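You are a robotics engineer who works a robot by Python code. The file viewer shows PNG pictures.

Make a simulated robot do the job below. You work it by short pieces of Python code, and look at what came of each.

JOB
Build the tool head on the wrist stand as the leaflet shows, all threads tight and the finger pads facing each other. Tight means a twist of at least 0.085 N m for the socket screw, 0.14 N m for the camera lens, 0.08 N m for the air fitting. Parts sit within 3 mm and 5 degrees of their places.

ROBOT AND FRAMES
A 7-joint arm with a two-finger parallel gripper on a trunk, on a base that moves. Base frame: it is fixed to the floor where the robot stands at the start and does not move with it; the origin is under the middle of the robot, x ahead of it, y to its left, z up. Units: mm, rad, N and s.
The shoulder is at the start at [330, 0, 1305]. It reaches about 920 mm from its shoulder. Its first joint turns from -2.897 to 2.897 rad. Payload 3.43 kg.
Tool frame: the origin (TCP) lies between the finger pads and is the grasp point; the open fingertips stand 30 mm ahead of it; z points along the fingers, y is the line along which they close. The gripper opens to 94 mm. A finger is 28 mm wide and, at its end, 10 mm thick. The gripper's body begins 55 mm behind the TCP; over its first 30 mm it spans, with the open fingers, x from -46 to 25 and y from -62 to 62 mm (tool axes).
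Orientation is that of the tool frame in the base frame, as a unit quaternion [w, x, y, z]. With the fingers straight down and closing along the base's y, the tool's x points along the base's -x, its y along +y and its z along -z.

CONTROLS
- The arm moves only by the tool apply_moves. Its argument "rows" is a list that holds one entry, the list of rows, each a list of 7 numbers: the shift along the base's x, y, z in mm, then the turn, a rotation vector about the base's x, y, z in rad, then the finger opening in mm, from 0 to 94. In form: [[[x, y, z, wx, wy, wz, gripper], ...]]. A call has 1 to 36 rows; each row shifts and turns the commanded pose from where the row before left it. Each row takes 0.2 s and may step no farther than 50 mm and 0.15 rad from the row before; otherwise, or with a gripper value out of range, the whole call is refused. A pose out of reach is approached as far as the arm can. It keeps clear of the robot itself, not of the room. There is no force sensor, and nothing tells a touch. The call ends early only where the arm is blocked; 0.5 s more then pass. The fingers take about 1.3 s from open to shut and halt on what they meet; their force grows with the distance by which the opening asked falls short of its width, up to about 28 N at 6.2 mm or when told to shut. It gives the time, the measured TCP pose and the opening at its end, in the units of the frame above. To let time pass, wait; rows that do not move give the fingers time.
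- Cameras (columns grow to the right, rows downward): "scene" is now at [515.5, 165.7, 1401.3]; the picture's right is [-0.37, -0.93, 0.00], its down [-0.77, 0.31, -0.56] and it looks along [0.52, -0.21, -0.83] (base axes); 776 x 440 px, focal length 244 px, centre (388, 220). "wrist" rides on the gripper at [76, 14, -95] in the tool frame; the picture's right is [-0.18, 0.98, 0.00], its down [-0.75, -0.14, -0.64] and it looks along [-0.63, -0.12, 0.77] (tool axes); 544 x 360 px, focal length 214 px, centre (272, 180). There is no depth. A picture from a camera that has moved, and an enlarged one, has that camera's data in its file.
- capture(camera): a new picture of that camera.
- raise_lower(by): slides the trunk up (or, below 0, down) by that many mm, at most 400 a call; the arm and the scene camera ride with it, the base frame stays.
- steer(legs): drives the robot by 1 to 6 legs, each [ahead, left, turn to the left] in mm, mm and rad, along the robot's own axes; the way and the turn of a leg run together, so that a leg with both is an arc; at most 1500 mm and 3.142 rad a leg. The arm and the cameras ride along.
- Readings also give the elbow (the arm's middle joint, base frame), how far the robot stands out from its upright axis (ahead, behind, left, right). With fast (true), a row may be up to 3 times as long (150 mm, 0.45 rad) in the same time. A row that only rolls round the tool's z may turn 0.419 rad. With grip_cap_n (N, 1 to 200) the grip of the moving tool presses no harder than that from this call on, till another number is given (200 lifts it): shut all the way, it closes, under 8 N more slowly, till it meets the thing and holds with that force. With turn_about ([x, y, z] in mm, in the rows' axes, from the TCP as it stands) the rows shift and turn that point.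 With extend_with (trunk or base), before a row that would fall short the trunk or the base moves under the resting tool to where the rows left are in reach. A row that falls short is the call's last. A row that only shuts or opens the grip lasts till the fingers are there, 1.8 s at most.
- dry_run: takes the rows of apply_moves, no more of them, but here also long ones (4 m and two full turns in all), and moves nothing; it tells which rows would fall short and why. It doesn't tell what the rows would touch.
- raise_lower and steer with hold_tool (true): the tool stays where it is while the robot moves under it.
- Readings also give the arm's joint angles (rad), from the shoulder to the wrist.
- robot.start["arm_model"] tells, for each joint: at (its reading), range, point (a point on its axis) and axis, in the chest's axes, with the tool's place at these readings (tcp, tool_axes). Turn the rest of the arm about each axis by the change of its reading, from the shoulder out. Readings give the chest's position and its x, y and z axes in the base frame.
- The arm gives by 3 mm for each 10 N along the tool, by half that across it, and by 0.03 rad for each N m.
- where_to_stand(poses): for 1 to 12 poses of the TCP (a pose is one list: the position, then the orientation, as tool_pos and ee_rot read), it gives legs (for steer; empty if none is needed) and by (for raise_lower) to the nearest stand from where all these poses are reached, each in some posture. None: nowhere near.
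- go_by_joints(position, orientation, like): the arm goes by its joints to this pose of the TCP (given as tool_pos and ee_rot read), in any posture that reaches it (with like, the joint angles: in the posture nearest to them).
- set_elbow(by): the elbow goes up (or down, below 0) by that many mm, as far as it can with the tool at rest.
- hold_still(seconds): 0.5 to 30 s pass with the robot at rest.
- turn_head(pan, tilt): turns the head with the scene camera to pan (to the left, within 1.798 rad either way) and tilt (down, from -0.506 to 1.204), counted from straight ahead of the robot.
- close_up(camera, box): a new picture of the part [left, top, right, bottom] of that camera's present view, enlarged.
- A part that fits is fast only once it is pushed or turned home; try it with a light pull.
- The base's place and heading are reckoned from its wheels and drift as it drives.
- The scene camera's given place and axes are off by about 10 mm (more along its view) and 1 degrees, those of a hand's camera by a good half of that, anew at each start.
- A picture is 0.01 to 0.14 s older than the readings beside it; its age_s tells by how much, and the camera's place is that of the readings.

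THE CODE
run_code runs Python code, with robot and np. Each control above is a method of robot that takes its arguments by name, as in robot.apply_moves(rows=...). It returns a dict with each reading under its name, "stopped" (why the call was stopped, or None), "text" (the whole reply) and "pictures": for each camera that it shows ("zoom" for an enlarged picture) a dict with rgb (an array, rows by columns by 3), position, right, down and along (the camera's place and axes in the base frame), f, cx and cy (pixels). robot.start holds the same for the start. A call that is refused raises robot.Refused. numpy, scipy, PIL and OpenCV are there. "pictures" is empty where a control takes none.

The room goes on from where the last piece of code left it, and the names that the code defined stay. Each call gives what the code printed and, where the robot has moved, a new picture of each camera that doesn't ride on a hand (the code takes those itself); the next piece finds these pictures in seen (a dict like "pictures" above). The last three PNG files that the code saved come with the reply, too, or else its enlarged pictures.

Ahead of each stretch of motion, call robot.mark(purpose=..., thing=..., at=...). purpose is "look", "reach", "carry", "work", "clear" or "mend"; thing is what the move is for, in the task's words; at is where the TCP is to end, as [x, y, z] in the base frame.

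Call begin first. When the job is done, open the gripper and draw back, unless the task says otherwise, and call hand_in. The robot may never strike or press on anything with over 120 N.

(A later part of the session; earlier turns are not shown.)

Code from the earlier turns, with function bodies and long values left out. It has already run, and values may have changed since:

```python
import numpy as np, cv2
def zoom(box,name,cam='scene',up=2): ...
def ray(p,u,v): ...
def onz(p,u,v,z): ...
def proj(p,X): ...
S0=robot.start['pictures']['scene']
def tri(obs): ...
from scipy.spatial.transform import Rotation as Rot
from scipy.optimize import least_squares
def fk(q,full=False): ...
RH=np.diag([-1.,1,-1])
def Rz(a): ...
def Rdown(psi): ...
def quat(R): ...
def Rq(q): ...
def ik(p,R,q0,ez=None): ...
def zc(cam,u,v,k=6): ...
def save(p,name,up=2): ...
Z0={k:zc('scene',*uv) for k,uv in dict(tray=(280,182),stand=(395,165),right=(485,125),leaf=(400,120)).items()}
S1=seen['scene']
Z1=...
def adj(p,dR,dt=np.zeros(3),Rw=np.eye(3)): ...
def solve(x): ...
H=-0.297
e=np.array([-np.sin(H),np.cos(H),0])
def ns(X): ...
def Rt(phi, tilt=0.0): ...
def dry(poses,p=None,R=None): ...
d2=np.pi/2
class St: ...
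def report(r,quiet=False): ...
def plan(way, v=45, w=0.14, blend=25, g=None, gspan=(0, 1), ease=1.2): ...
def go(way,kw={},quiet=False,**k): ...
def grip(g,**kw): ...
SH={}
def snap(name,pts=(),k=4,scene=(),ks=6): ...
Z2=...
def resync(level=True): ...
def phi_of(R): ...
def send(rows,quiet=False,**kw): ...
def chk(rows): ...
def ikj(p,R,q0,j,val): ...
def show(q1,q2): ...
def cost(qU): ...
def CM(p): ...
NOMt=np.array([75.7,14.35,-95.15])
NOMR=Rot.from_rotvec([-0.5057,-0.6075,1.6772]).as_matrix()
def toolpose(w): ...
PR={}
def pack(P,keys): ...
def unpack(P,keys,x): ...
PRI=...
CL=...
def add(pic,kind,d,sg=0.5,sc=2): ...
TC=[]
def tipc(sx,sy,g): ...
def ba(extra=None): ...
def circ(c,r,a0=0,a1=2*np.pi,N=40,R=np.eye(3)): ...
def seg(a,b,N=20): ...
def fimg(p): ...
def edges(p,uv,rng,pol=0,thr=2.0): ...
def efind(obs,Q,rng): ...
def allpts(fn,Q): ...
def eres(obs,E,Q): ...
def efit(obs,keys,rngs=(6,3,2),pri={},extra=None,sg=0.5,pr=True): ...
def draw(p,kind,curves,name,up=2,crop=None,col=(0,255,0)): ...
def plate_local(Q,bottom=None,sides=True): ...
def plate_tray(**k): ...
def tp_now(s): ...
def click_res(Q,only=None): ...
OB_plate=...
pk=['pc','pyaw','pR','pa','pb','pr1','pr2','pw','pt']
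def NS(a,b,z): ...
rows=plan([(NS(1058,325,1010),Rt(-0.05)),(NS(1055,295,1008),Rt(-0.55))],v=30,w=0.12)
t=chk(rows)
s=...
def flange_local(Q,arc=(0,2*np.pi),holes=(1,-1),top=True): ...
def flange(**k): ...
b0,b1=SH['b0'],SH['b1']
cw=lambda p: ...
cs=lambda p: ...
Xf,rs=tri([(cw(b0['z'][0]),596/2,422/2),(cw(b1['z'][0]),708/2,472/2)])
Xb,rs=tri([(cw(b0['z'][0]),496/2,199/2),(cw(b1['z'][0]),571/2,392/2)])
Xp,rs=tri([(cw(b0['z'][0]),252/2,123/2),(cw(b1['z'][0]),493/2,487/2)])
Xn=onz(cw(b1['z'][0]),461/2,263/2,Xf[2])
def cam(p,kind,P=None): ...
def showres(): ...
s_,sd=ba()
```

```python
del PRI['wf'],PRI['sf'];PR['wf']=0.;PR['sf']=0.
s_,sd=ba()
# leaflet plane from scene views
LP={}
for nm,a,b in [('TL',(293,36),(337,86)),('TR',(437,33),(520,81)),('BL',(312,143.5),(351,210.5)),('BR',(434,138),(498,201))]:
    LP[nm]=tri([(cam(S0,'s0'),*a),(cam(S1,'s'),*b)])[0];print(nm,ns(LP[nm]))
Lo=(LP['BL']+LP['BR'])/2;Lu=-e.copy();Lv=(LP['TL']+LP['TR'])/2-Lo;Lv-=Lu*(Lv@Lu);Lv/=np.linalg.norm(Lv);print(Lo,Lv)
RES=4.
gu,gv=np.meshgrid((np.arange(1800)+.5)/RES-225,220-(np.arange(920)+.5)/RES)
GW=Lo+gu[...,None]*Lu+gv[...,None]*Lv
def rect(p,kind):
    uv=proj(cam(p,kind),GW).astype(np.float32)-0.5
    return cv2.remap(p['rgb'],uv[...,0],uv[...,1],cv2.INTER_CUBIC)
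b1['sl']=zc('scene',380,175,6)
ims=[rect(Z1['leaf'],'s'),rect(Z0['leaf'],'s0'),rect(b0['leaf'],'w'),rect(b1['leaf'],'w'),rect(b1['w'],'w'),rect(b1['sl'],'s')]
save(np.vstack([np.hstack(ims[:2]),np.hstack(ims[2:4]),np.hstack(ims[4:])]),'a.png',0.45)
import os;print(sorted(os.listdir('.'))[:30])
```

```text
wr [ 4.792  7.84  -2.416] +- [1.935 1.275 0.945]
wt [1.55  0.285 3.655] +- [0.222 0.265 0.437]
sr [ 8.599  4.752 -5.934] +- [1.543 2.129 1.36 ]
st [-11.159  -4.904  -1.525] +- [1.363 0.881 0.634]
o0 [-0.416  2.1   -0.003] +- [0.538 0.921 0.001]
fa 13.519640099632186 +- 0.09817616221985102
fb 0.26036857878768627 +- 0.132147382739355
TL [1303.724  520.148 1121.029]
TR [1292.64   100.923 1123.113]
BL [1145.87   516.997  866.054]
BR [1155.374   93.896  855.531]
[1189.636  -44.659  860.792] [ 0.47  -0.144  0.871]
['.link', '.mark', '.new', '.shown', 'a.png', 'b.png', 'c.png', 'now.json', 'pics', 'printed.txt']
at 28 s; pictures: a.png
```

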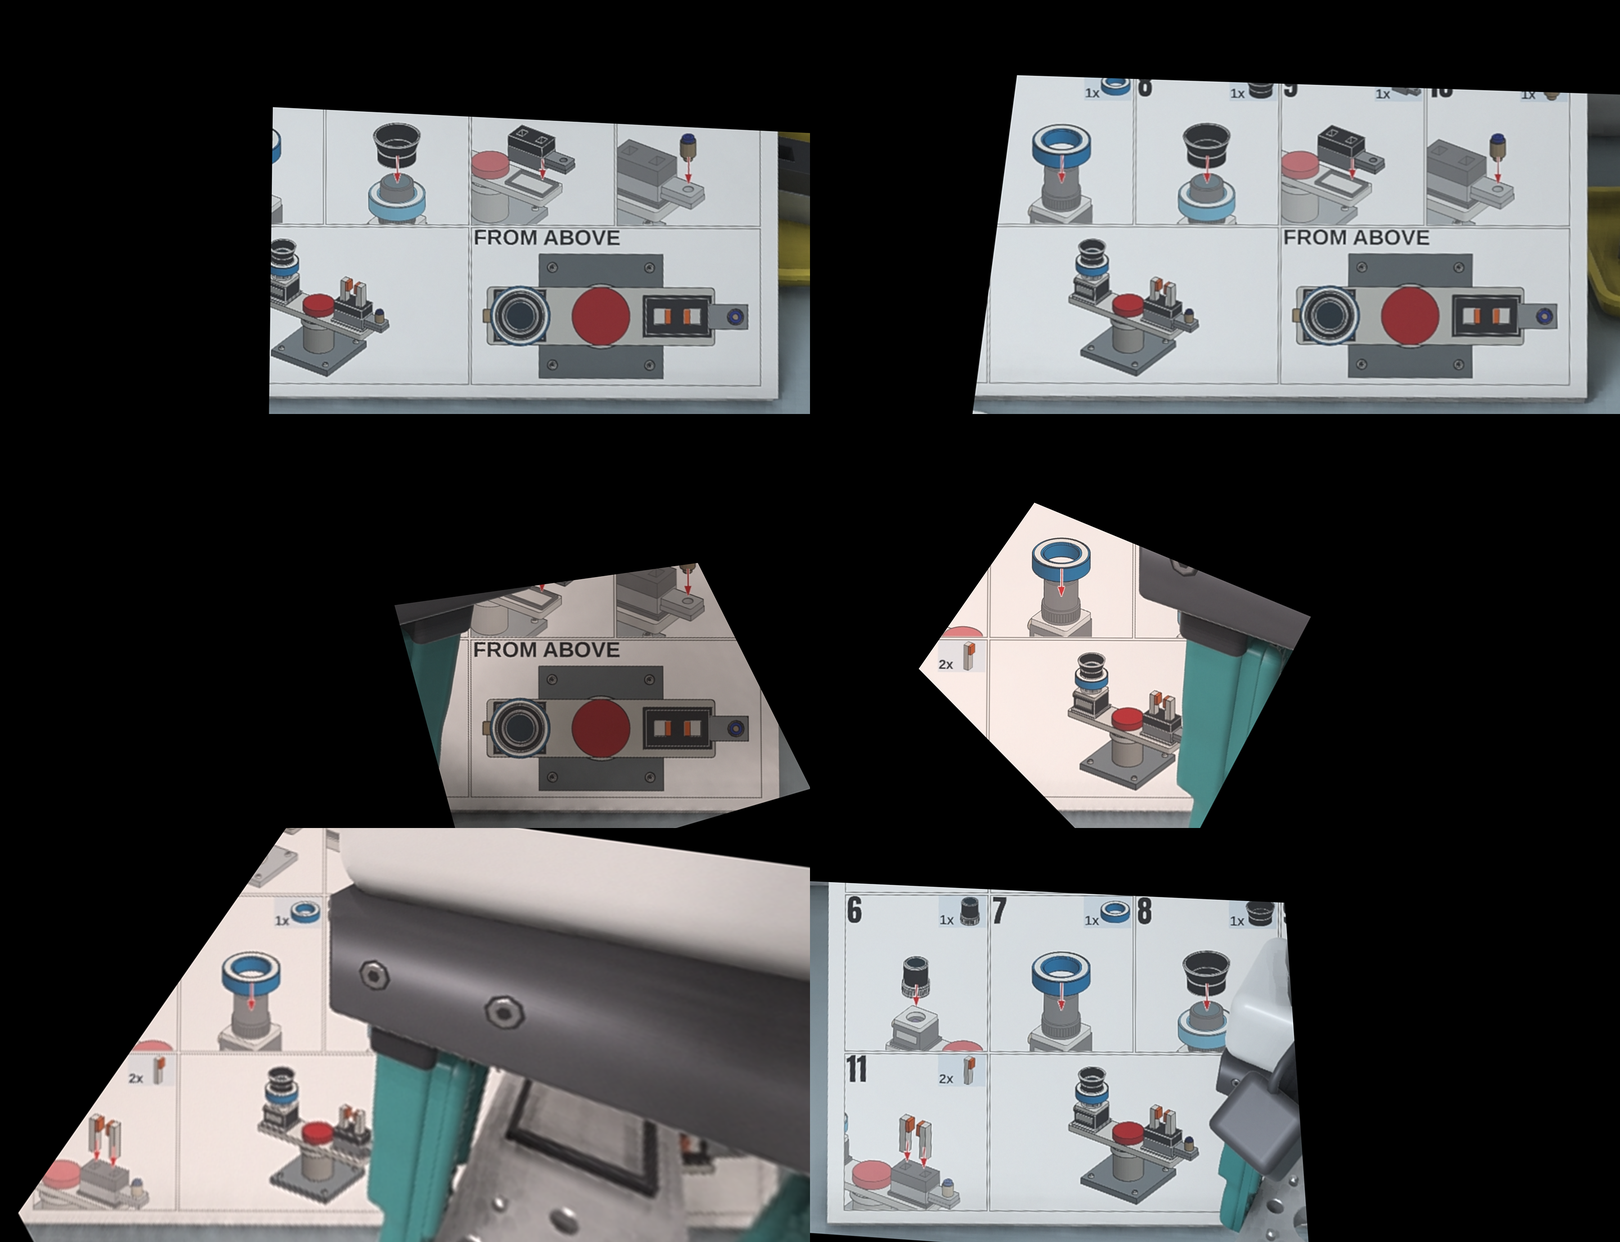

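```python
def gray(im):
    g=np.log(cv2.cvtColor(im,cv2.COLOR_RGB2GRAY).astype(np.float32)+20);return cv2.GaussianBlur(g,(0,0),1.6)-cv2.GaussianBlur(g,(0,0),8)
def match(pa,ka,pb,kb,thr=0.85,hw=28,sr=16):
    A,B=rect(pa,ka),rect(pb,kb);ga,gb=gray(A),gray(B)
    m=cv2.erode(((A.sum(2)>0)&(B.sum(2)>0)&(abs(gu)<205)&(gv>2)).astype(np.uint8),np.ones((2*hw+sr,2*hw+sr),np.uint8))
    pts=cv2.goodFeaturesToTrack(ga,150,0.03,40,mask=m,blockSize=21);out=[]
    if pts is None: return out
    for x,y in pts[:,0].astype(int):
        if min(x,y)<hw+sr or y>920-hw-sr-1 or x>1800-hw-sr-1: continue
        T=ga[y-hw:y+hw+1,x-hw:x+hw+1];Sx=gb[y-hw-sr:y+hw+sr+1,x-hw-sr:x+hw+sr+1]
        c=cv2.matchTemplate(Sx,T,cv2.TM_CCOEFF_NORMED);j,i=np.unravel_index(c.argmax(),c.shape)
        if c[j,i]<thr or min(i,j)<1 or max(i,j)>2*sr-1: continue
        g=np.array([c[j,i+1]-c[j,i-1],c[j+1,i]-c[j-1,i]])/2;hxy=(c[j+1,i+1]+c[j-1,i-1]-c[j+1,i-1]-c[j-1,i+1])/4
        Hs=np.array([[c[j,i+1]+c[j,i-1]-2*c[j,i],hxy],[hxy,c[j+1,i]+c[j-1,i]-2*c[j,i]]])
        if np.linalg.eigvalsh(Hs).max()>-0.01: continue
        d=-np.linalg.solve(Hs,g)+[i-sr,j-sr]
        Xa=GW[y,x];Xb=Xa+d[0]/RES*Lu-d[1]/RES*Lv
        out.append(np.r_[proj(cam(pa,ka),Xa),proj(cam(pb,kb),Xb)])
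    return np.array(out)
for k,s in SH.items():
    for v in list(s.values())+s['z']:
        if isinstance(v,dict) and 'rgb' in v and v['rgb'].shape[1]==544: v['shot']='d_'+k
LM=[]
for a,ka,b,kb,th in [(Z1['leaf'],'s',Z0['leaf'],'s0',.85),(b1['sl'],'s',Z0['leaf'],'s0',.85),(Z1['leaf'],'s',b0['leaf'],'w',.85),(b1['sl'],'s',b1['leaf'],'w',.85),(b1['sl'],'s',b1['w'],'w',.7),(b1['sl'],'s',SH['a2']['w'],'w',.7),(b1['sl'],'s',SH['a3']['w'],'w',.7),(b1['sl'],'s',Z1['leaf'],'s',.85)]:
    m=match(a,ka,b,kb,th);print(len(m))
    if len(m)>3: LM.append((a,ka,b,kb,m))
PR['lp']=np.zeros(3)
def onleaf(c,uv,Q):
    nn=np.cross(Lu,Lv)+Q['lp'][1]*1e-3*Lu+Q['lp'][2]*1e-3*Lv;o=Lo+Q['lp'][0]*np.cross(Lu,Lv)
    d=c['along']+np.outer((uv[:,0]-c['cx'])/c['f'],c['right'])+np.outer((uv[:,1]-c['cy'])/c['f'],c['down'])
    return c['position']+d*(((o-c['position'])@nn)/(d@nn))[:,None]
def leaf_res(Q,split=False):
    r=[]
    for a,ka,b,kb,m in LM:
        D=onleaf(cam(a,ka,Q),m[:,:2],Q)-onleaf(cam(b,kb,Q),m[:,2:],Q);sg=0.15 if b['f']>300 else 0.35
        r.append(np.r_[D@Lu,D@Lv]/(1 if split else sg))
    return r if split else np.concatenate(r)
for (a,ka,b,kb,m),r in zip(LM,leaf_res(PR,True)):
    Hm,_=cv2.findHomography(m[:,:2],m[:,2:],cv2.LMEDS);d=cv2.perspectiveTransform(m[None,:,:2],Hm)[0]-m[:,2:]
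    print(b.get('shot'),'mean mm',r.reshape(2,-1).mean(1),'sd',r.reshape(2,-1).std(1),'homography res px',np.median(np.linalg.norm(d,axis=1)))
```

```text
66
31
34
26
33
25
7
18
None mean mm [ 0.192 -0.051] sd [0.131 0.14 ] homography res px 0.051186540284980486
None mean mm [-0.138  0.192] sd [0.085 0.106] homography res px 0.05984508308313466
d_b0 mean mm [ 0.015 -1.118] sd [0.209 0.113] homography res px 0.05569713526302368
d_b1 mean mm [ 0.227 -0.074] sd [0.158 0.064] homography res px 0.10896593661804518
d_b1 mean mm [ 0.237 -0.08 ] sd [0.192 0.11 ] homography res px 0.09623191070759483
d_a2 mean mm [ 0.214 -1.223] sd [0.378 0.129] homography res px 0.047481062187460454
d_a3 mean mm [ 0.136 -1.091] sd [0.067 0.08 ] homography res px 2.0766057005246525e-05
None mean mm [-0.225  0.101] sd [0.022 0.011] homography res px 0.024093695178496424
at 28 s; pictures: none, as the robot has not moved
```

```python
def noshot(p):
    q=dict(p);q.pop('shot',None);return q
TC=[(noshot(t[0]),)+tuple(t[1:]) for t in TC]
CL=[c for c in CL if not (c[0] is SH['a1']['w'] and c[2]=='cap_top')]
SP=np.array([.4,.4,.4,1.5,1.5,1.5])
for k in SH: PR['d_'+k]=np.zeros(6)
shots=['d_'+k for k in ('a0','a1','a2','a3','a4','b0','b1')]
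use=['cam_hole','lens_top','cam_sens','pl_c','st_boss','st_pin','st_near','st_far','st_b3','st_b1','st_b2','kh_hole','s1','s2','body_hole','key5']
keys=['wr','wt','sr','st','o0','fa','fb','lp']+shots
pri={k:PRI[k] for k in ('wr','wt','sr','st','o0','fa','fb')};pri.update({k:(np.zeros(6),SP) for k in shots})
def gen(keys,fun,pri,pr=True):
    x0=pack(PR,keys)
    def f(x):
        Q=unpack(PR,keys,x);return np.concatenate([fun(Q)]+[np.atleast_1d((Q[k]-m)/s) for k,(m,s) in pri.items()]+[1e-3*(x-x0)])
    s=least_squares(f,x0,loss='soft_l1',x_scale='jac');PR.update(unpack(PR,keys,s.x))
    sd=unpack(PR,keys,np.sqrt(np.diag(np.linalg.inv(s.jac.T@s.jac))))
    if pr:
        for k in keys: print('  ',k,np.round(PR[k]*(1000 if k in('wr','sr') else 1),3),'+-',np.round(sd[k]*(1000 if k in('wr','sr') else 1),3))
    return s
s_=gen(keys+use,lambda Q:np.r_[leaf_res(Q),click_res(Q,only=use)],pri)
for (a,ka,b,kb,m),r in zip(LM,leaf_res(PR,True)): print(b.get('shot'),'mean mm',r.reshape(2,-1).mean(1),'sd',r.reshape(2,-1).std(1))
```

```text
wr [ 1.621  7.14  -3.518] +- [1.349 1.798 1.3  ]
   wt [ 1.729 -0.18   3.271] +- [0.291 0.227 0.618]
   sr [10.279  4.661 -8.19 ] +- [0.977 1.631 1.349]
   st [-11.026  -4.47   -2.134] +- [0.87  0.581 0.983]
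   o0 [-0.051  1.642 -0.003] +- [0.644 0.566 0.   ]
   fa 13.619 +- 0.104
   fb 0.347 +- 0.189
   lp [ 2.083 -3.981  7.516] +- [0.856 1.851 1.595]
   d_a0 [-0.1   -0.107 -0.012 -0.703  0.522 -0.028] +- [0.396 0.398 0.395 1.591 1.454 1.445]
   d_a1 [ 0.129 -0.041  0.06  -0.444 -0.644  0.621] +- [0.406 0.382 0.394 1.459 1.502 1.6  ]
   d_a2 [-0.152 -0.054 -0.444  0.885  0.982 -0.538] +- [0.366 0.35  0.529 1.431 1.446 1.251]
   d_a3 [ 0.    -0.038 -0.483  0.325  0.603 -0.645] +- [0.307 0.332 0.407 1.366 1.389 1.146]
   d_a4 [ 0.125  0.414  0.231  0.706 -0.302  0.044] +- [0.311 0.479 0.461 1.677 1.469 1.479]
   d_b0 [ 0.097  0.045 -0.042  0.199  0.111 -0.848] +- [0.295 0.297 0.341 1.096 1.062 1.042]
   d_b1 [-0.109 -0.106  1.547 -0.35   1.196  0.976] +- [0.344 0.352 0.513 1.221 1.512 1.242]
   cam_hole [1034.428  206.468  902.473] +- [0.567 0.373 1.053]
   lens_top [1093.59   376.577  910.914] +- [0.724 0.533 1.035]
   cam_sens [1034.684  206.59   895.393] +- [0.359 0.344 0.773]
   pl_c [1140.346  238.212  873.219] +- [0.383 0.362 0.817]
   st_boss [1032.36   -51.836  941.451] +- [0.475 0.57  0.945]
   st_pin [1026.662  -72.626  937.426] +- [0.484 0.612 0.963]
   st_near [1014.738  -47.051  932.739] +- [0.495 0.516 0.916]
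   st_far [1051.078  -58.135  932.574] +- [0.471 0.67  1.107]
   st_b3 [973.959 -83.565 873.465] +- [0.592 0.619 1.081]
   st_b1 [1091.65   -21.484  873.692] +- [0.827 0.651 1.321]
   st_b2 [1001.908    6.268  873.4  ] +- [0.629 0.568 1.207]
   kh_hole [1100.8   -378.016  903.404] +- [1.104 1.553 1.576]
   s1 [1087.631 -420.351  885.116] +- [1.124 1.656 1.645]
   s2 [1075.675 -458.323  885.338] +- [1.146 1.751 1.684]
   body_hole [1212.038 -410.015  884.266] +- [1.416 1.788 1.753]
   key5 [1099.647 -376.507  985.868] +- [1.054 1.472 1.409]
None mean mm [ 0.038 -0.024] sd [0.07  0.026]
None mean mm [-0.083  0.054] sd [0.046 0.025]
d_b0 mean mm [ 0.004 -0.003] sd [0.041 0.032]
d_b1 mean mm [-0.007 -0.004] sd [0.044 0.031]
d_b1 mean mm [-0.002  0.016] sd [0.092 0.055]
d_a2 mean mm [-0.005 -0.015] sd [0.061 0.061]
d_a3 mean mm [ 0.028 -0.059] sd [0.06  0.021]
None mean mm [-0.226  0.097] sd [0.022 0.011]
at 28 s; pictures: none, as the robot has not moved
```

```python
PR.update(fc=(PR['st_near']+PR['st_far'])/2,fbh=8.,fph=5.,fbo=47.,fbz=-59.2,fbor=2.4)
def bolts(which=((1,1),(1,-1),(-1,1),(-1,-1))):
    return lambda Q:[circ([a*Q['fbo'],b*Q['fbo'],Q['fbz']],Q['fbor'],N=16)@Rz(Q['fyaw']).T+Q['fc'] for a,b in which]
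def both(*fs): return lambda Q:sum([f(Q) for f in fs],[])
PR['d_z2']=np.zeros(6)
for v in Z2.values(): v['shot']='d_z2'
OB_fl=[(b0['z'][0],'w',flange()),(b1['z'][0],'w',both(flange(arc=(-2.2,1.0)),bolts([(1,-1)]))),(Z1['stand'],'s',both(flange(),bolts([(1,-1),(-1,-1),(-1,1)]))),(Z0['stand'],'s0',both(flange(holes=(-1,)),bolts())),(Z2['stand'],'s',both(flange(),bolts([(1,-1),(-1,-1),(-1,1)])))]
fk_=['fc','fyaw','fR','fr','fbr','fbh','fph','fpr','fbo','fbz','fbor']
pri2=dict(pri);pri2['d_z2']=(np.zeros(6),np.array([.4,.4,1,.4,.4,.4]))
sd=efit(OB_fl+OB_plate+[(Z1['tray'],'s',plate_tray(sides=False))],keys+use+fk_+pk+['d_z2'],rngs=(3,2),pri=pri2,extra=lambda Q:np.r_[leaf_res(Q),click_res(Q,only=use)],sg=1.0,pr=False)
for k in keys+fk_+pk+['d_z2']: print(k,np.round(PR[k],4),np.round(sd[k],4))
draw(b0['z'][0],'w',flange()(PR),'a.png');draw(b1['z'][0],'w',both(flange(),bolts())(PR),'b.png');draw(Z1['stand'],'s',both(flange(),bolts())(PR),'c.png')
```

```text
wr [ 0.002  0.008 -0.003] [0.001 0.001 0.001]
wt [ 1.556 -0.13   3.086] [0.218 0.253 0.66 ]
sr [ 0.01   0.004 -0.007] [0.001 0.001 0.001]
st [-10.962  -5.144  -1.675] [0.629 0.429 0.88 ]
o0 [ 0.308  1.822 -0.003] [0.493 0.524 0.   ]
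fa 13.6258 0.1566
fb 0.3599 0.206
lp [ 2.403 -4.622  7.87 ] [0.769 1.574 1.389]
d_a0 [-0.065 -0.1   -0.025 -0.518  0.369 -0.161] [0.394 0.41  0.399 1.619 1.463 1.461]
d_a1 [ 0.14  -0.082  0.076 -0.517 -0.757  0.276] [0.456 0.401 0.41  1.613 1.83  1.539]
d_a2 [-0.41  -0.249 -0.491 -0.144  0.06   0.496] [0.496 0.422 0.565 1.3   1.334 1.049]
d_a3 [-0.06   0.029 -0.183 -0.204  0.381 -0.164] [0.301 0.348 0.327 1.274 1.322 0.943]
d_a4 [ 0.088  0.33   0.221  0.596  0.648 -0.528] [0.299 0.435 0.358 1.593 1.7   1.126]
d_b0 [ 0.056  0.152  0.009  0.538 -0.101 -0.861] [0.28  0.294 0.313 1.121 0.995 0.924]
d_b1 [ 0.055 -0.01   1.341 -0.135  1.521  0.182] [0.331 0.34  0.364 1.082 1.401 0.969]
fc [1032.934  -52.246  932.591] [0.433 0.401 0.765]
fyaw -1.8709 0.0017
fR 31.441 0.0554
fr 3.2012 0.0347
fbr 8.4004 0.0315
fbh 8.5758 0.0738
fph 5.3674 0.111
fpr 1.9247 0.0447
fbo 47.0337 0.0814
fbz -58.9621 0.1358
fbor 2.4937 0.0361
pc [1140.385  238.331  873.908] [0.351 0.318 0.765]
pyaw 1.2395 0.0016
pR 10.4984 0.0384
pa 18.967 0.0613
pb 21.0503 0.0769
pr1 3.5973 0.0354
pr2 3.4912 0.04
pw 28.0061 0.0663
pt 12.2568 0.159
d_z2 [ 0.027 -0.103 -0.126 -0.013  0.11   0.016] [0.226 0.259 0.385 0.368 0.395 0.372]
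at 28 s; pictures: a.png, b.png, c.png
```

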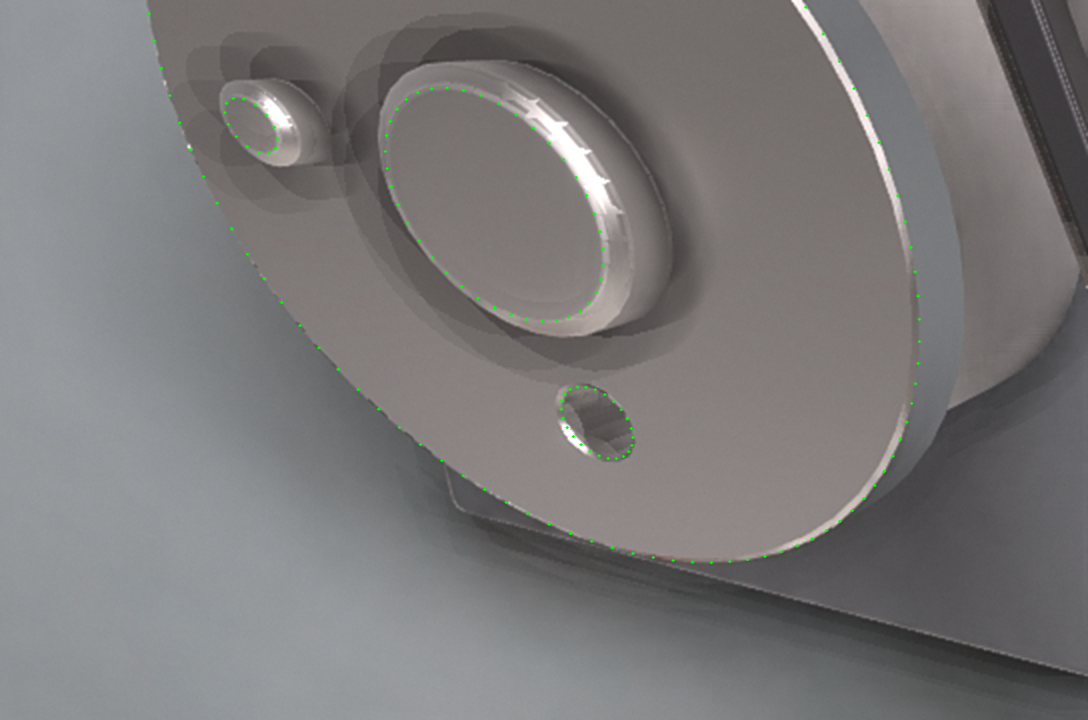

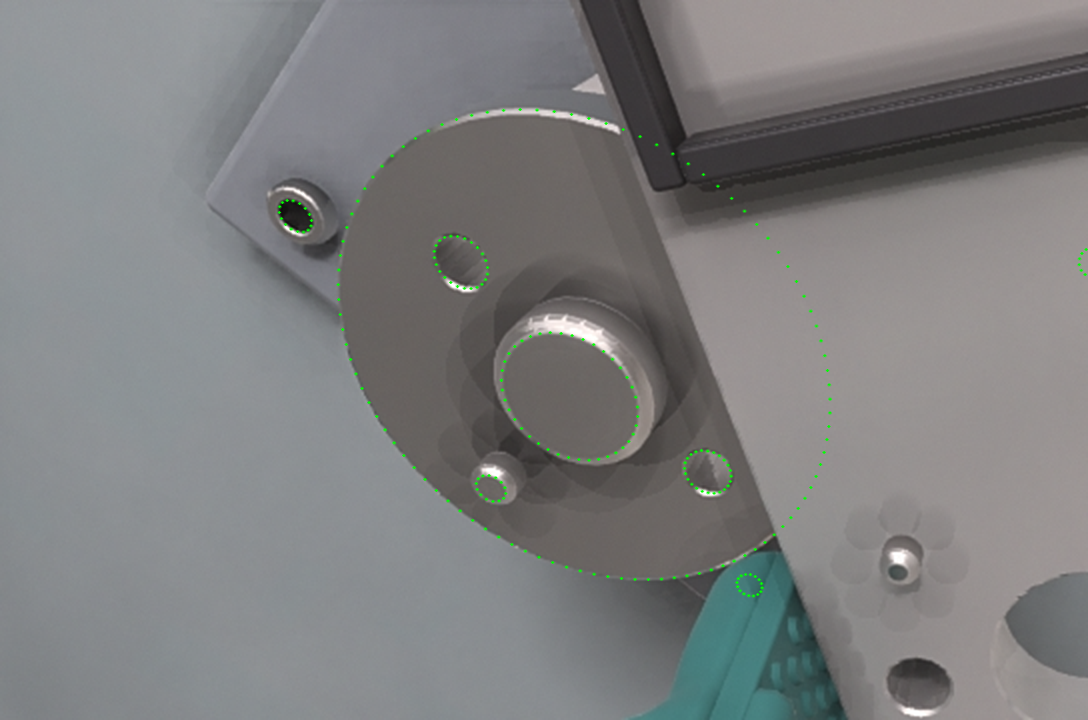

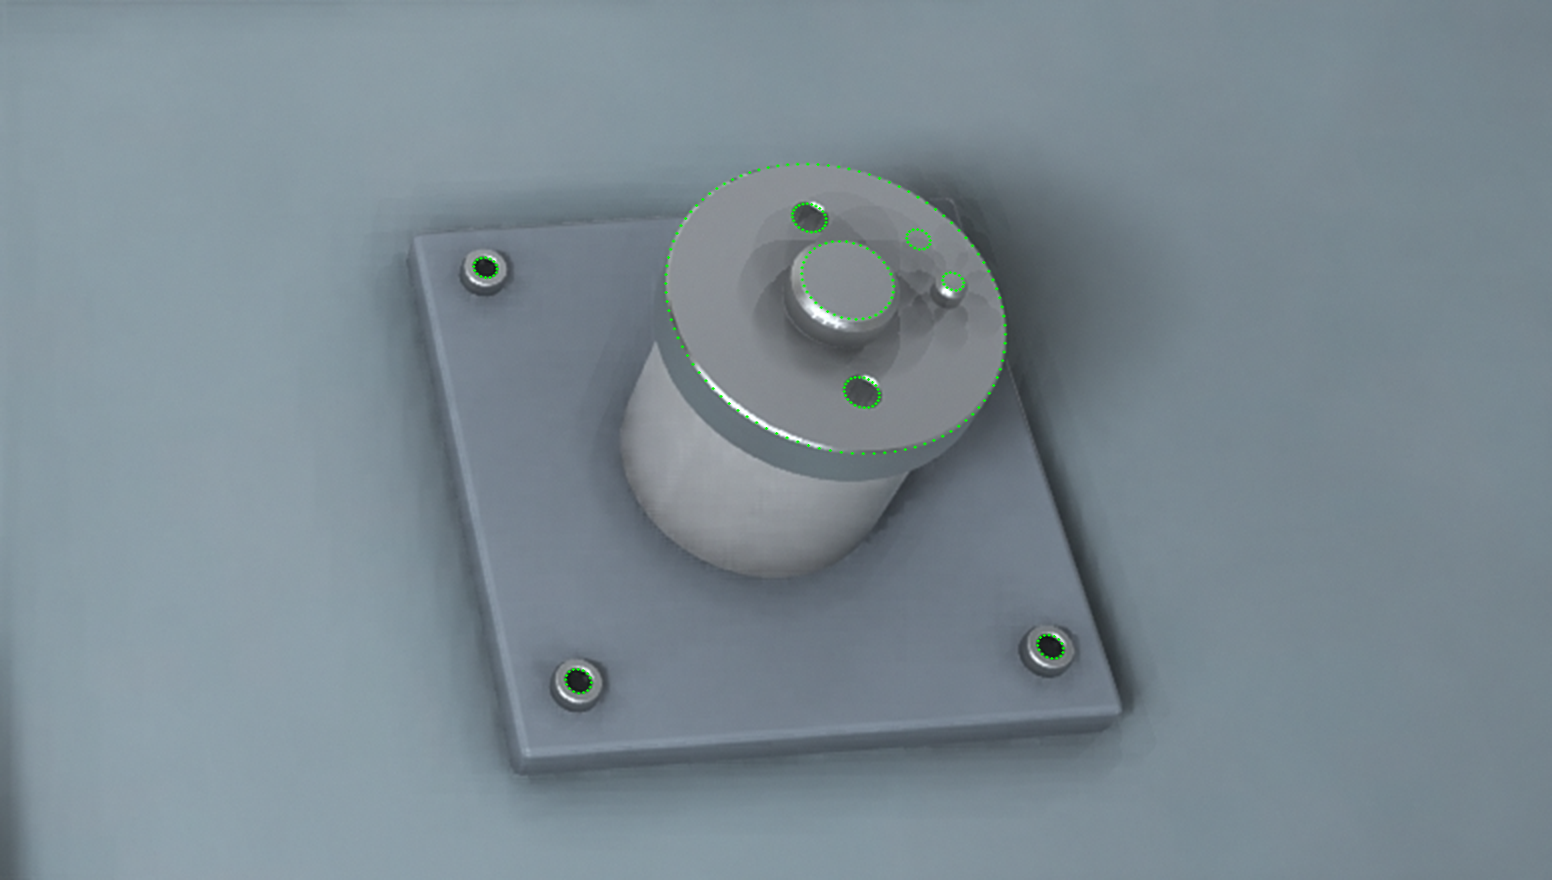

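```python
H=PR['fyaw']+d2;n=np.array([np.cos(H),np.sin(H),0]);e=np.array([-np.sin(H),np.cos(H),0]);print(H)
def tcam(p):  # wrist picture expressed in the tool frame
    q=noshot(p);q['position']=NOMt.copy();q['right'],q['down'],q['along']=NOMR.T;return q
def hand(s,Q=None):
    Q=PR if Q is None else Q;w=s['w'];Cm=CM(w);pos=np.array(w['position']);k=w.get('shot')
    if k in Q: pos=pos+Q[k][:3];Cm=Rot.from_rotvec(Q[k][3:]*1e-3).as_matrix()@Cm
    R=Cm@NOMR.T;return pos-R@NOMt,R
def held(local,pk_='hp',rk='hr'):
    def f(Q):
        R=Rot.from_rotvec(Q[rk]).as_matrix()@RH
        return [((c[0]@R.T+Q[pk_]),c[1]) if isinstance(c,tuple) else c@R.T+Q[pk_] for c in local(Q)]
    return f
PR['hp']=np.array([0,0,21.]);PR['hr']=np.zeros(3)
b1['top']=zc('wrist',245,50,2.5)
ph=held(lambda Q:plate_local(Q,bottom=0.1))
for nm,ob in (('b1',[(tcam(b1['z'][1]),'w',ph),(tcam(b1['top']),'w',ph)]),('b0',[(tcam(b0['z'][1]),'w',ph),(tcam(b0['mid']),'w',ph)]),('both',[(tcam(b1['z'][1]),'w',ph),(tcam(b1['top']),'w',ph),(tcam(b0['z'][1]),'w',ph)])):
    print(nm);efit(ob,['hp','hr'],rngs=(6,3,2))
draw(tcam(b1['z'][1]),'w',ph(PR),'a.png')
t,R=hand(SH['a4']);print('before closing',R.T@(PR['pc']-t),Rot.from_matrix(R.T@Rz(PR['pyaw'])@RH.T).as_rotvec())
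```

```text
-0.3000615248733882
b1
med|res| px [0.38, 0.18] n [190, 45]
   hp [-0.43  -0.146 21.968] +- [0.052 0.02  0.07 ]
   hr [ 0.01  -0.     0.002] +- [0.003 0.001 0.001]
b0
med|res| px [0.62, 0.37] n [186, 221]
   hp [-0.611 -0.158 21.916] +- [0.052 0.018 0.078]
   hr [-0.006 -0.01   0.003] +- [0.003 0.002 0.001]
both
med|res| px [0.44, 0.27, 0.56] n [189, 43, 176]
   hp [-0.493 -0.162 21.972] +- [0.043 0.018 0.06 ]
   hr [ 0.006 -0.     0.001] +- [0.003 0.001 0.001]
before closing [ 0.748  1.608 20.459] [-0.005 -0.002  0.   ]
at 28 s; pictures: a.png
```

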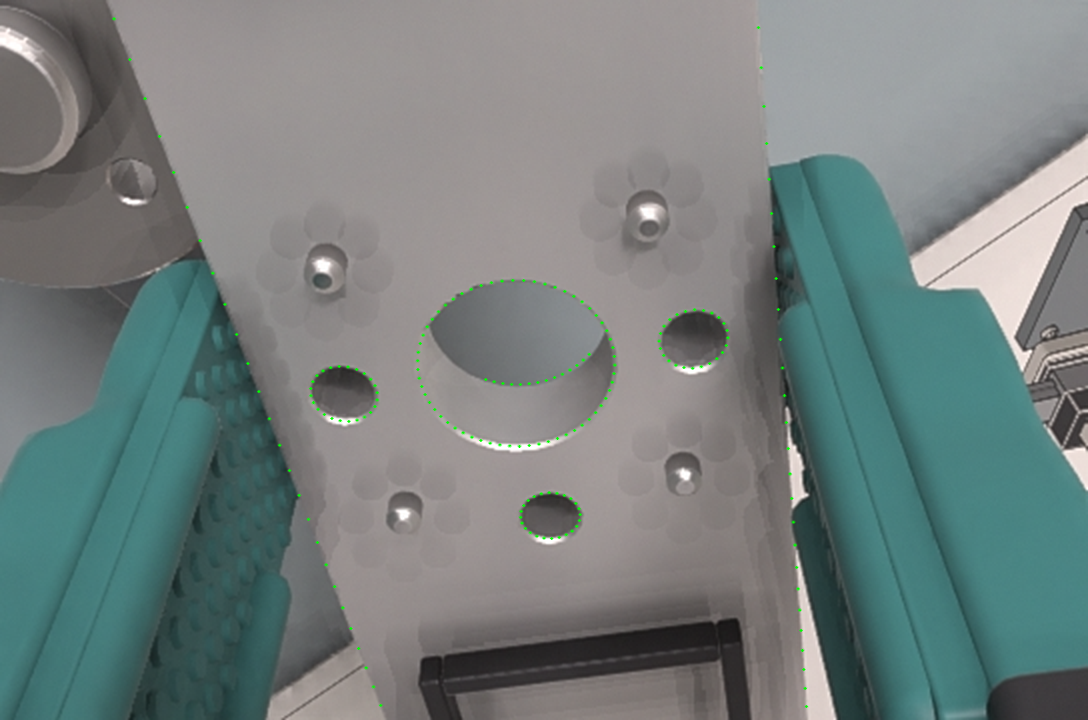

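```python
Rp=Rt(-d2);tgt=PR['fc']+[0,0,12]-Rp@PR['hp'];print('seated TCP',tgt)
robot.mark(purpose='carry',thing='adapter plate onto the wrist stand',at=[float(v) for v in tgt])
rows=plan([(tgt+[0,0,26],Rp),(tgt+[0,0,11.5],Rp)],v=20,w=0.13,blend=12)
t=chk(rows);print(t)
if t.startswith('every'):
    send(rows)
    s=snap('b2',pts=[(268,157)],k=5,scene=[PR['fc']+[0,0,10]]);tp_now(s)
    save(s['w'],'a.png');save(s['z'][0],'b.png');save(s['sz'][0],'c.png')
```

```text
seated TCP [1033.234  -51.823  966.563]
every row is in reach
t=29.9 cmd [1033.234  -51.823  978.063] meas-cmd [ 0.566  0.023 -1.363] rot(mrad) [-2.374  3.219  6.267] open 56.0 q [ 1.309  1.11  -1.723  2.295  1.127 -1.766  2.841] elb [769.3, -267.4, 1135.0] trunk 110.0 
hand-cmd [-1.108  0.935 -0.545] rot mrad [-2.502  5.227  7.455]
at 30 s; pictures: scene, a.png, b.png, c.png
```

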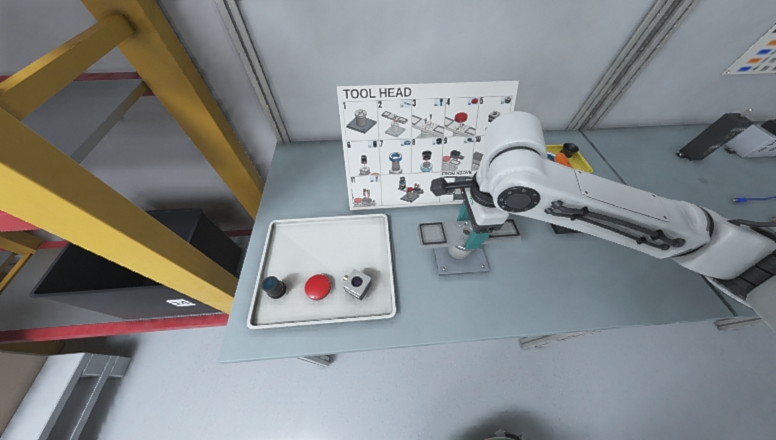

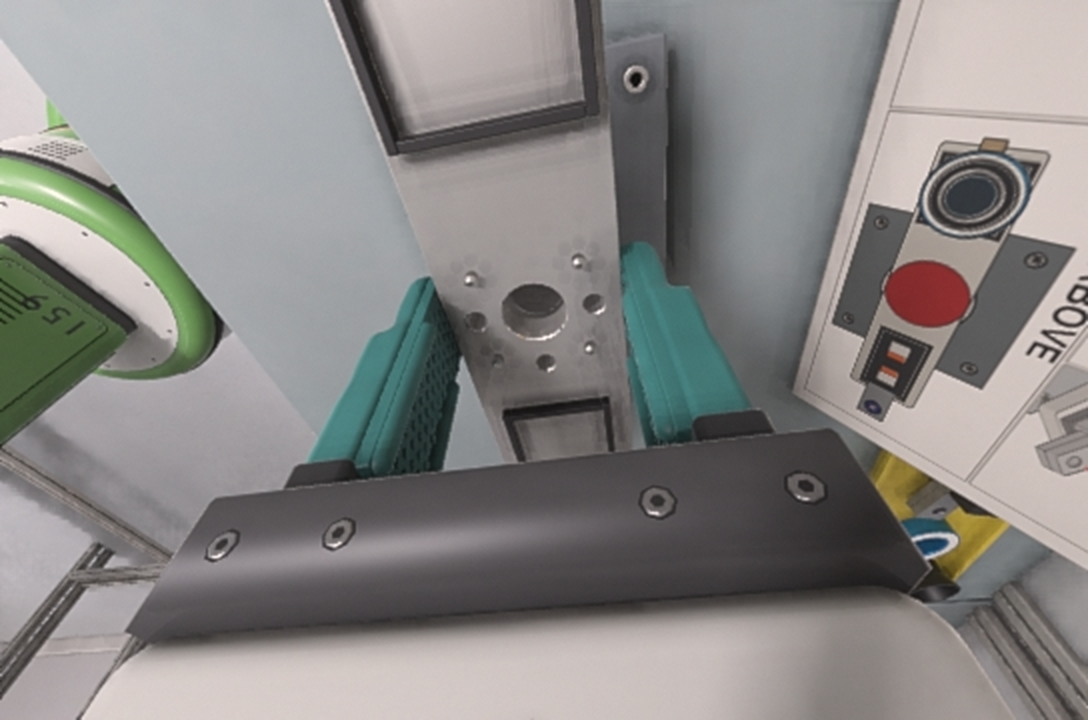

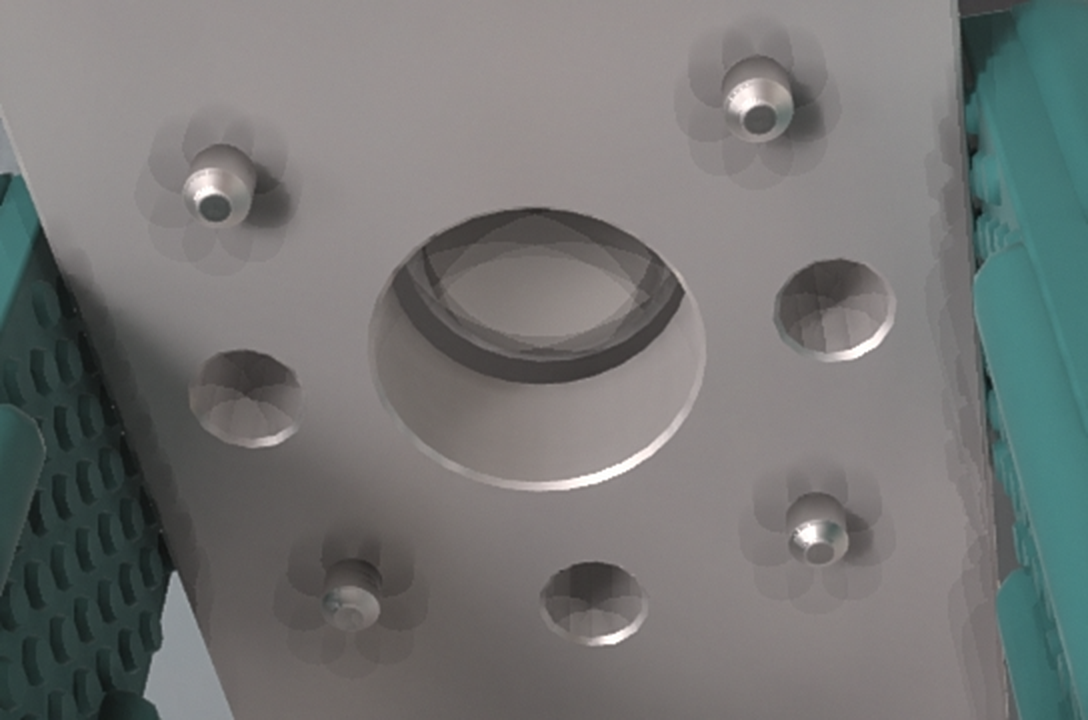

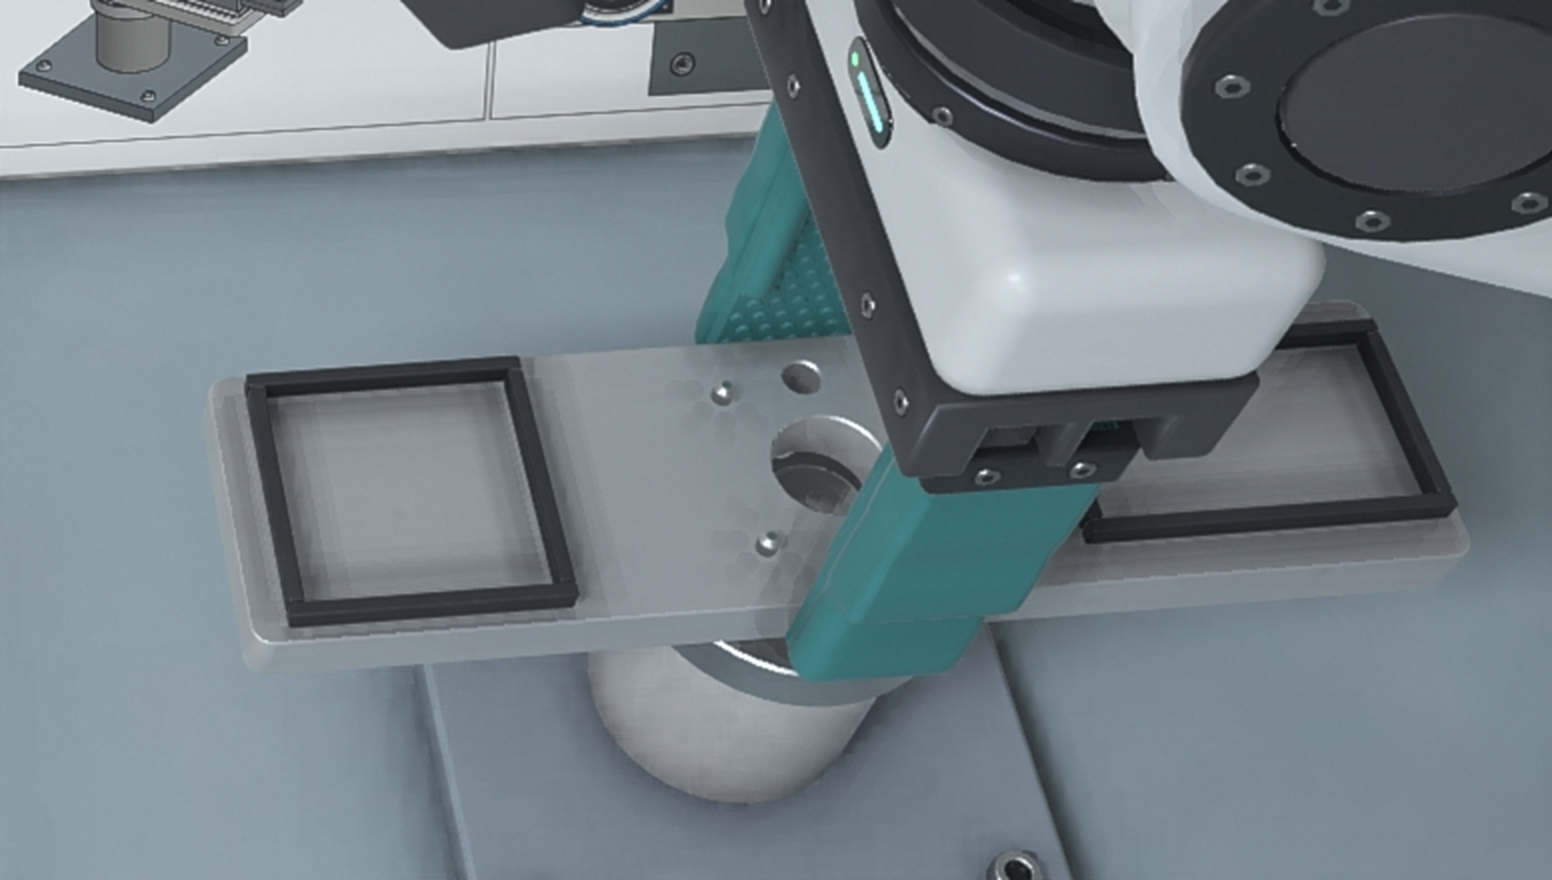

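```python
REF=[(Z1['leaf'],'s'),(b1['sl'],'s')]
def tag(name):
    s=SH[name]
    for v in list(s.values())+s['z']:
        if isinstance(v,dict) and 'rgb' in v and v['rgb'].shape[1]==544: v['shot']='d_'+name
    PR.setdefault('d_'+name,np.zeros(6));return s
def leaf_zoom(s,k=2.5):
    g=GW[::40,::40].reshape(-1,3);g=g[(abs((g-Lo)@Lu)<200)&((g-Lo)@Lv>5)]
    c=cam(s['w'],'w');uv=proj(c,g);ok=((g-c['position'])@c['along']>20)&(uv[:,0]>0)&(uv[:,0]<544)&(uv[:,1]>0)&(uv[:,1]<240)
    if ok.sum()<8: return None
    m=uv[ok].mean(0);z=zc('wrist',m[0],m[1],k);z['shot']=s['w'].get('shot');s['leaf']=z;return z
def localize(name,obs=(),leaf=True,keys=(),pri={},rngs=(6,3,2),pr=True):
    s=tag(name);L=[]
    if leaf:
        z=s.get('leaf') or leaf_zoom(s)
        if z is not None:
            for a,ka in REF:
                m=match(a,ka,z,'w',0.85)
                if len(m)>3: L.append((a,ka,z,'w',m))
    s['LM']=L
    def ex(Q):
        r=[np.zeros(0)]
        for a,ka,b,kb,m in L:
            D=onleaf(cam(a,ka,Q),m[:,:2],Q)-onleaf(cam(b,kb,Q),m[:,2:],Q);r.append(np.r_[D@Lu,D@Lv]/0.3)
        return np.concatenate(r)
    k='d_'+name;pp={k:(np.zeros(6),np.array([.7,.7,.7,2,2,2]))};pp.update(pri)
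    if L: gen([k],ex,{k:pp[k]},pr=False)
    if obs: efit(list(obs),[k]+list(keys),rngs=rngs,pri=pp,extra=ex,sg=1.0,pr=pr)
    t,R=hand(s);print('leaf pts',sum(len(l[4]) for l in L),'d',PR[k],'hand',t,'hand-cmd',t-s['cp'],'rot',Rot.from_matrix(R@s['cR'].T).as_rotvec()*1000)
    return t,R
s=tag('b2');s['bolt']=zc('wrist',315,45,5);tag('b2')
t,R=localize('b2');print('plate centre - flange',t+R@PR['hp']-PR['fc'])
boss=lambda Q:[circ([0,0,Q['fbh']-1.5],10,-0.8,0.8,20)@Rz(Q['fyaw']).T+Q['fc']]
draw(s['z'][0],'w',boss(PR)+flange()(PR)[3:4],'a.png');draw(s['bolt'],'w',bolts()(PR),'b.png')
t,R=localize('b2',[(s['bolt'],'w',bolts([(-1,1)]))]);print('plate centre - flange',t+R@PR['hp']-PR['fc'])
efit([(tcam(s['z'][0]),'w',ph)],['hp'])
PR['pc2']=t+R@PR['hp'];PR['pyaw2']=PR['fyaw']
draw(s['sz'][0],'s',[c@R.T+t for c in ph(PR)],'c.png')
```

```text
leaf pts 25 d [ 1.019  0.138 -0.25   2.304 -1.18  -0.138] hand [1033.248  -50.526  977.068] hand-cmd [ 0.014  1.297 -0.995] rot [-0.202  4.039  7.321]
plate centre - flange [-0.072  1.29  22.508]
med|res| px [0.5] n [11]
   d_b2 [ 1.33  -0.166 -0.427  2.308 -0.305 -0.09 ] +- [0.362 0.357 0.492 2.074 1.832 0.577]
leaf pts 24 d [ 1.33  -0.166 -0.427  2.308 -0.305 -0.09 ] hand [1033.479  -50.831  976.922] hand-cmd [ 0.245  0.992 -1.141] rot [-0.195  4.914  7.37 ]
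plate centre - flange [ 0.141  0.985 22.363]
med|res| px [0.63] n [157]
   hp [-0.72  -0.321 22.245] +- [0.051 0.018 0.074]
at 30 s; pictures: a.png, b.png, c.png
```

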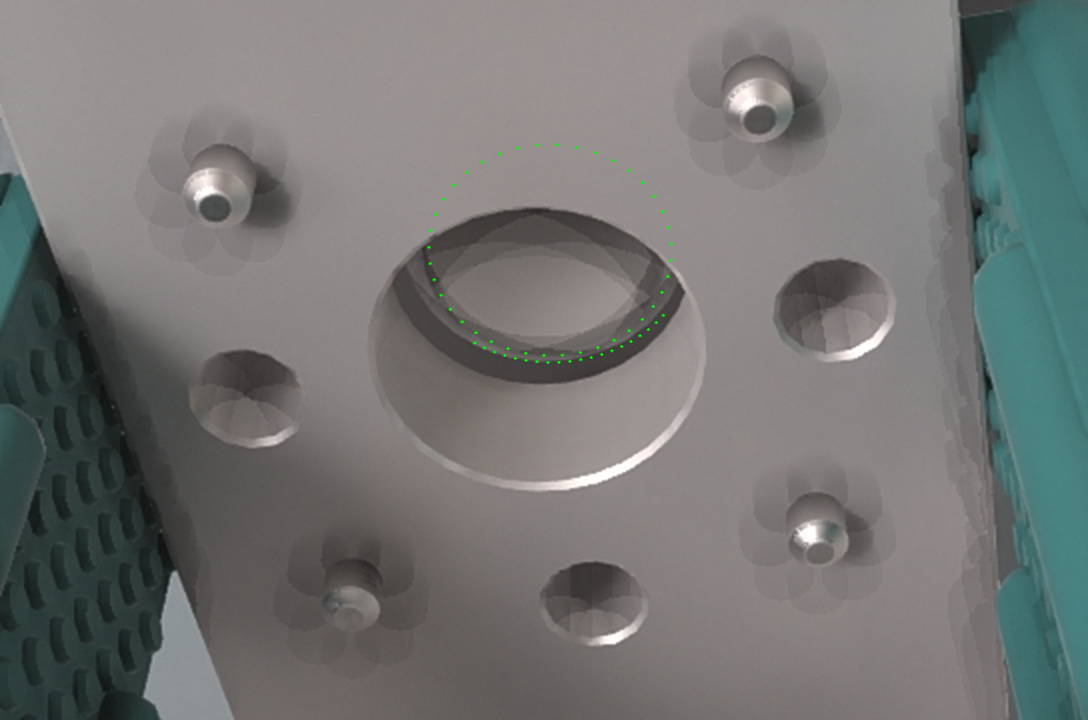

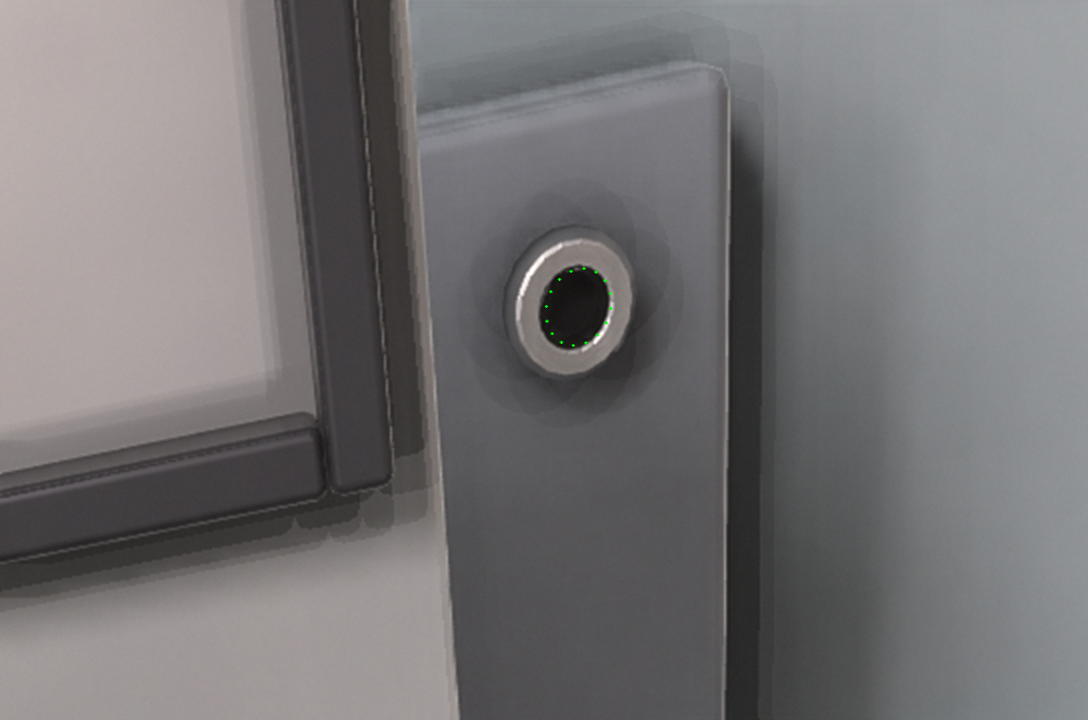

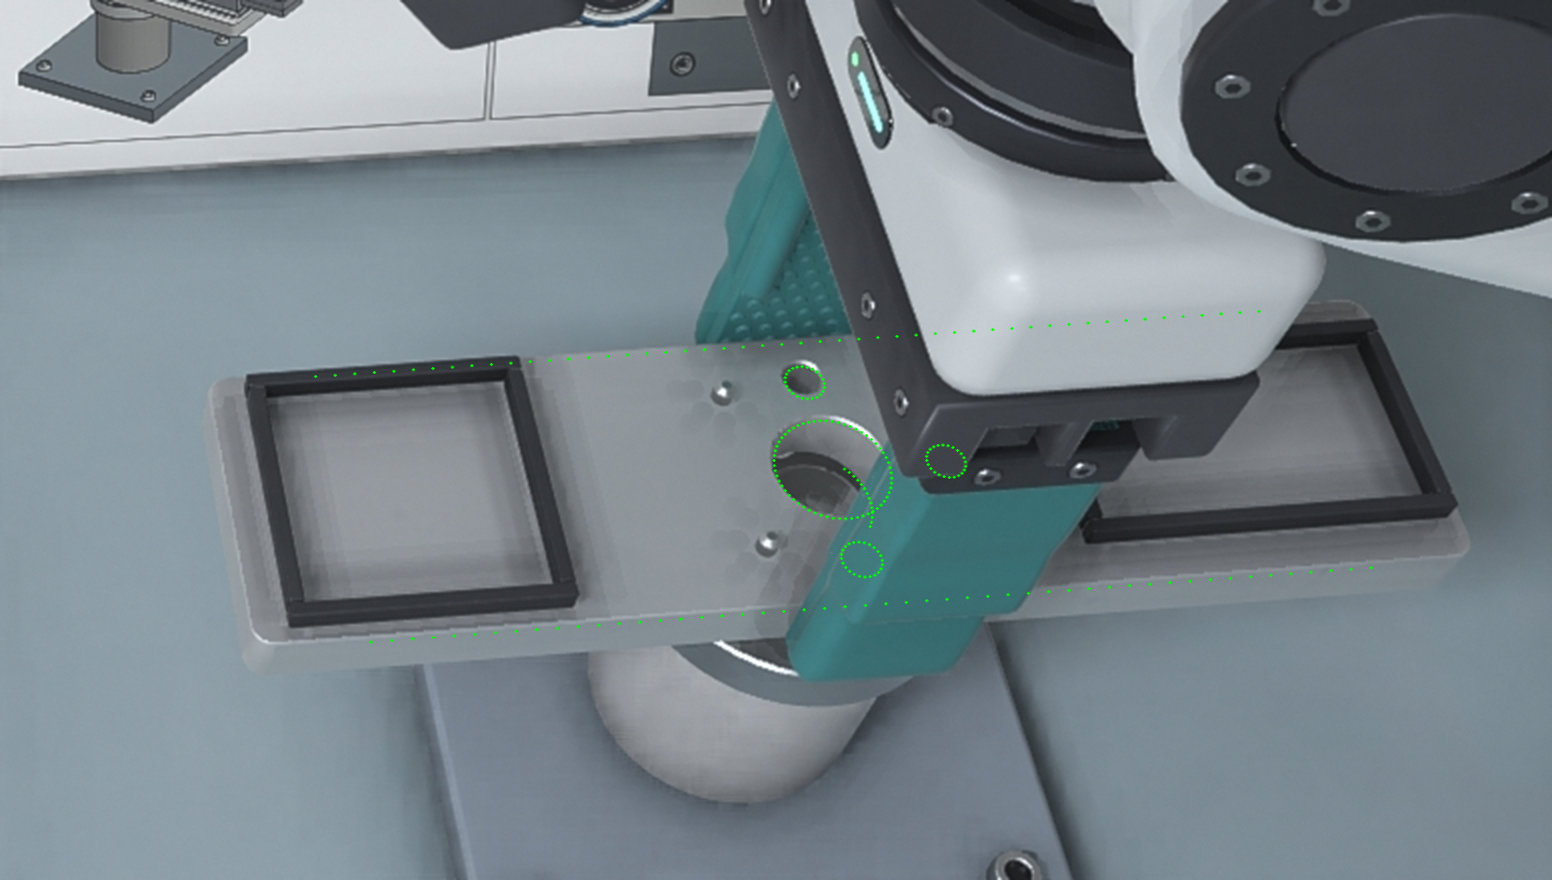

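```python
send([[-0.3,-1.0,0,0,-0.003,-0.006,0],[0,0,-2,0,0,0,0],[0,0,-3,0,0,0,0],[0,0,-3,0,0,0,0],[0,0,-2,0,0,0,0],[0,0,-1.2,0,0,0,0]])
s=snap('b3',pts=[(268,157),(315,45)],k=5,scene=[PR['fc']+[0,0,10]]);tag('b3')
t,R=localize('b3');efit([(tcam(s['z'][0]),'w',held(lambda Q:plate_local(Q)))],['hp']);print('plate centre - flange',t+R@PR['hp']-PR['fc'])
draw(s['z'][0],'w',flange()(PR)[3:4],'a.png');save(s['sz'][0],'b.png')
```

```text
t=31.3 cmd [1032.934  -52.823  966.863] meas-cmd [-1.534 -0.277  1.237] rot(mrad) [-2.039 -0.977  2.265] open 56.0 q [ 1.319  1.103 -1.754  2.286  1.094 -1.745  2.841] elb [766.6, -263.3, 1133.9] trunk 110.0 
leaf pts 23 d [ 0.965  0.064 -0.489  1.726 -0.633  0.641] hand [1033.218  -51.656  966.578] hand-cmd [ 0.284  1.167 -0.286] rot [-3.302  0.062  3.945]
med|res| px [0.52] n [154]
   hp [-0.712 -0.336 22.242] +- [0.051 0.019 0.074]
plate centre - flange [-0.183 -0.063 11.745]
at 31 s; pictures: scene, a.png, b.png
```

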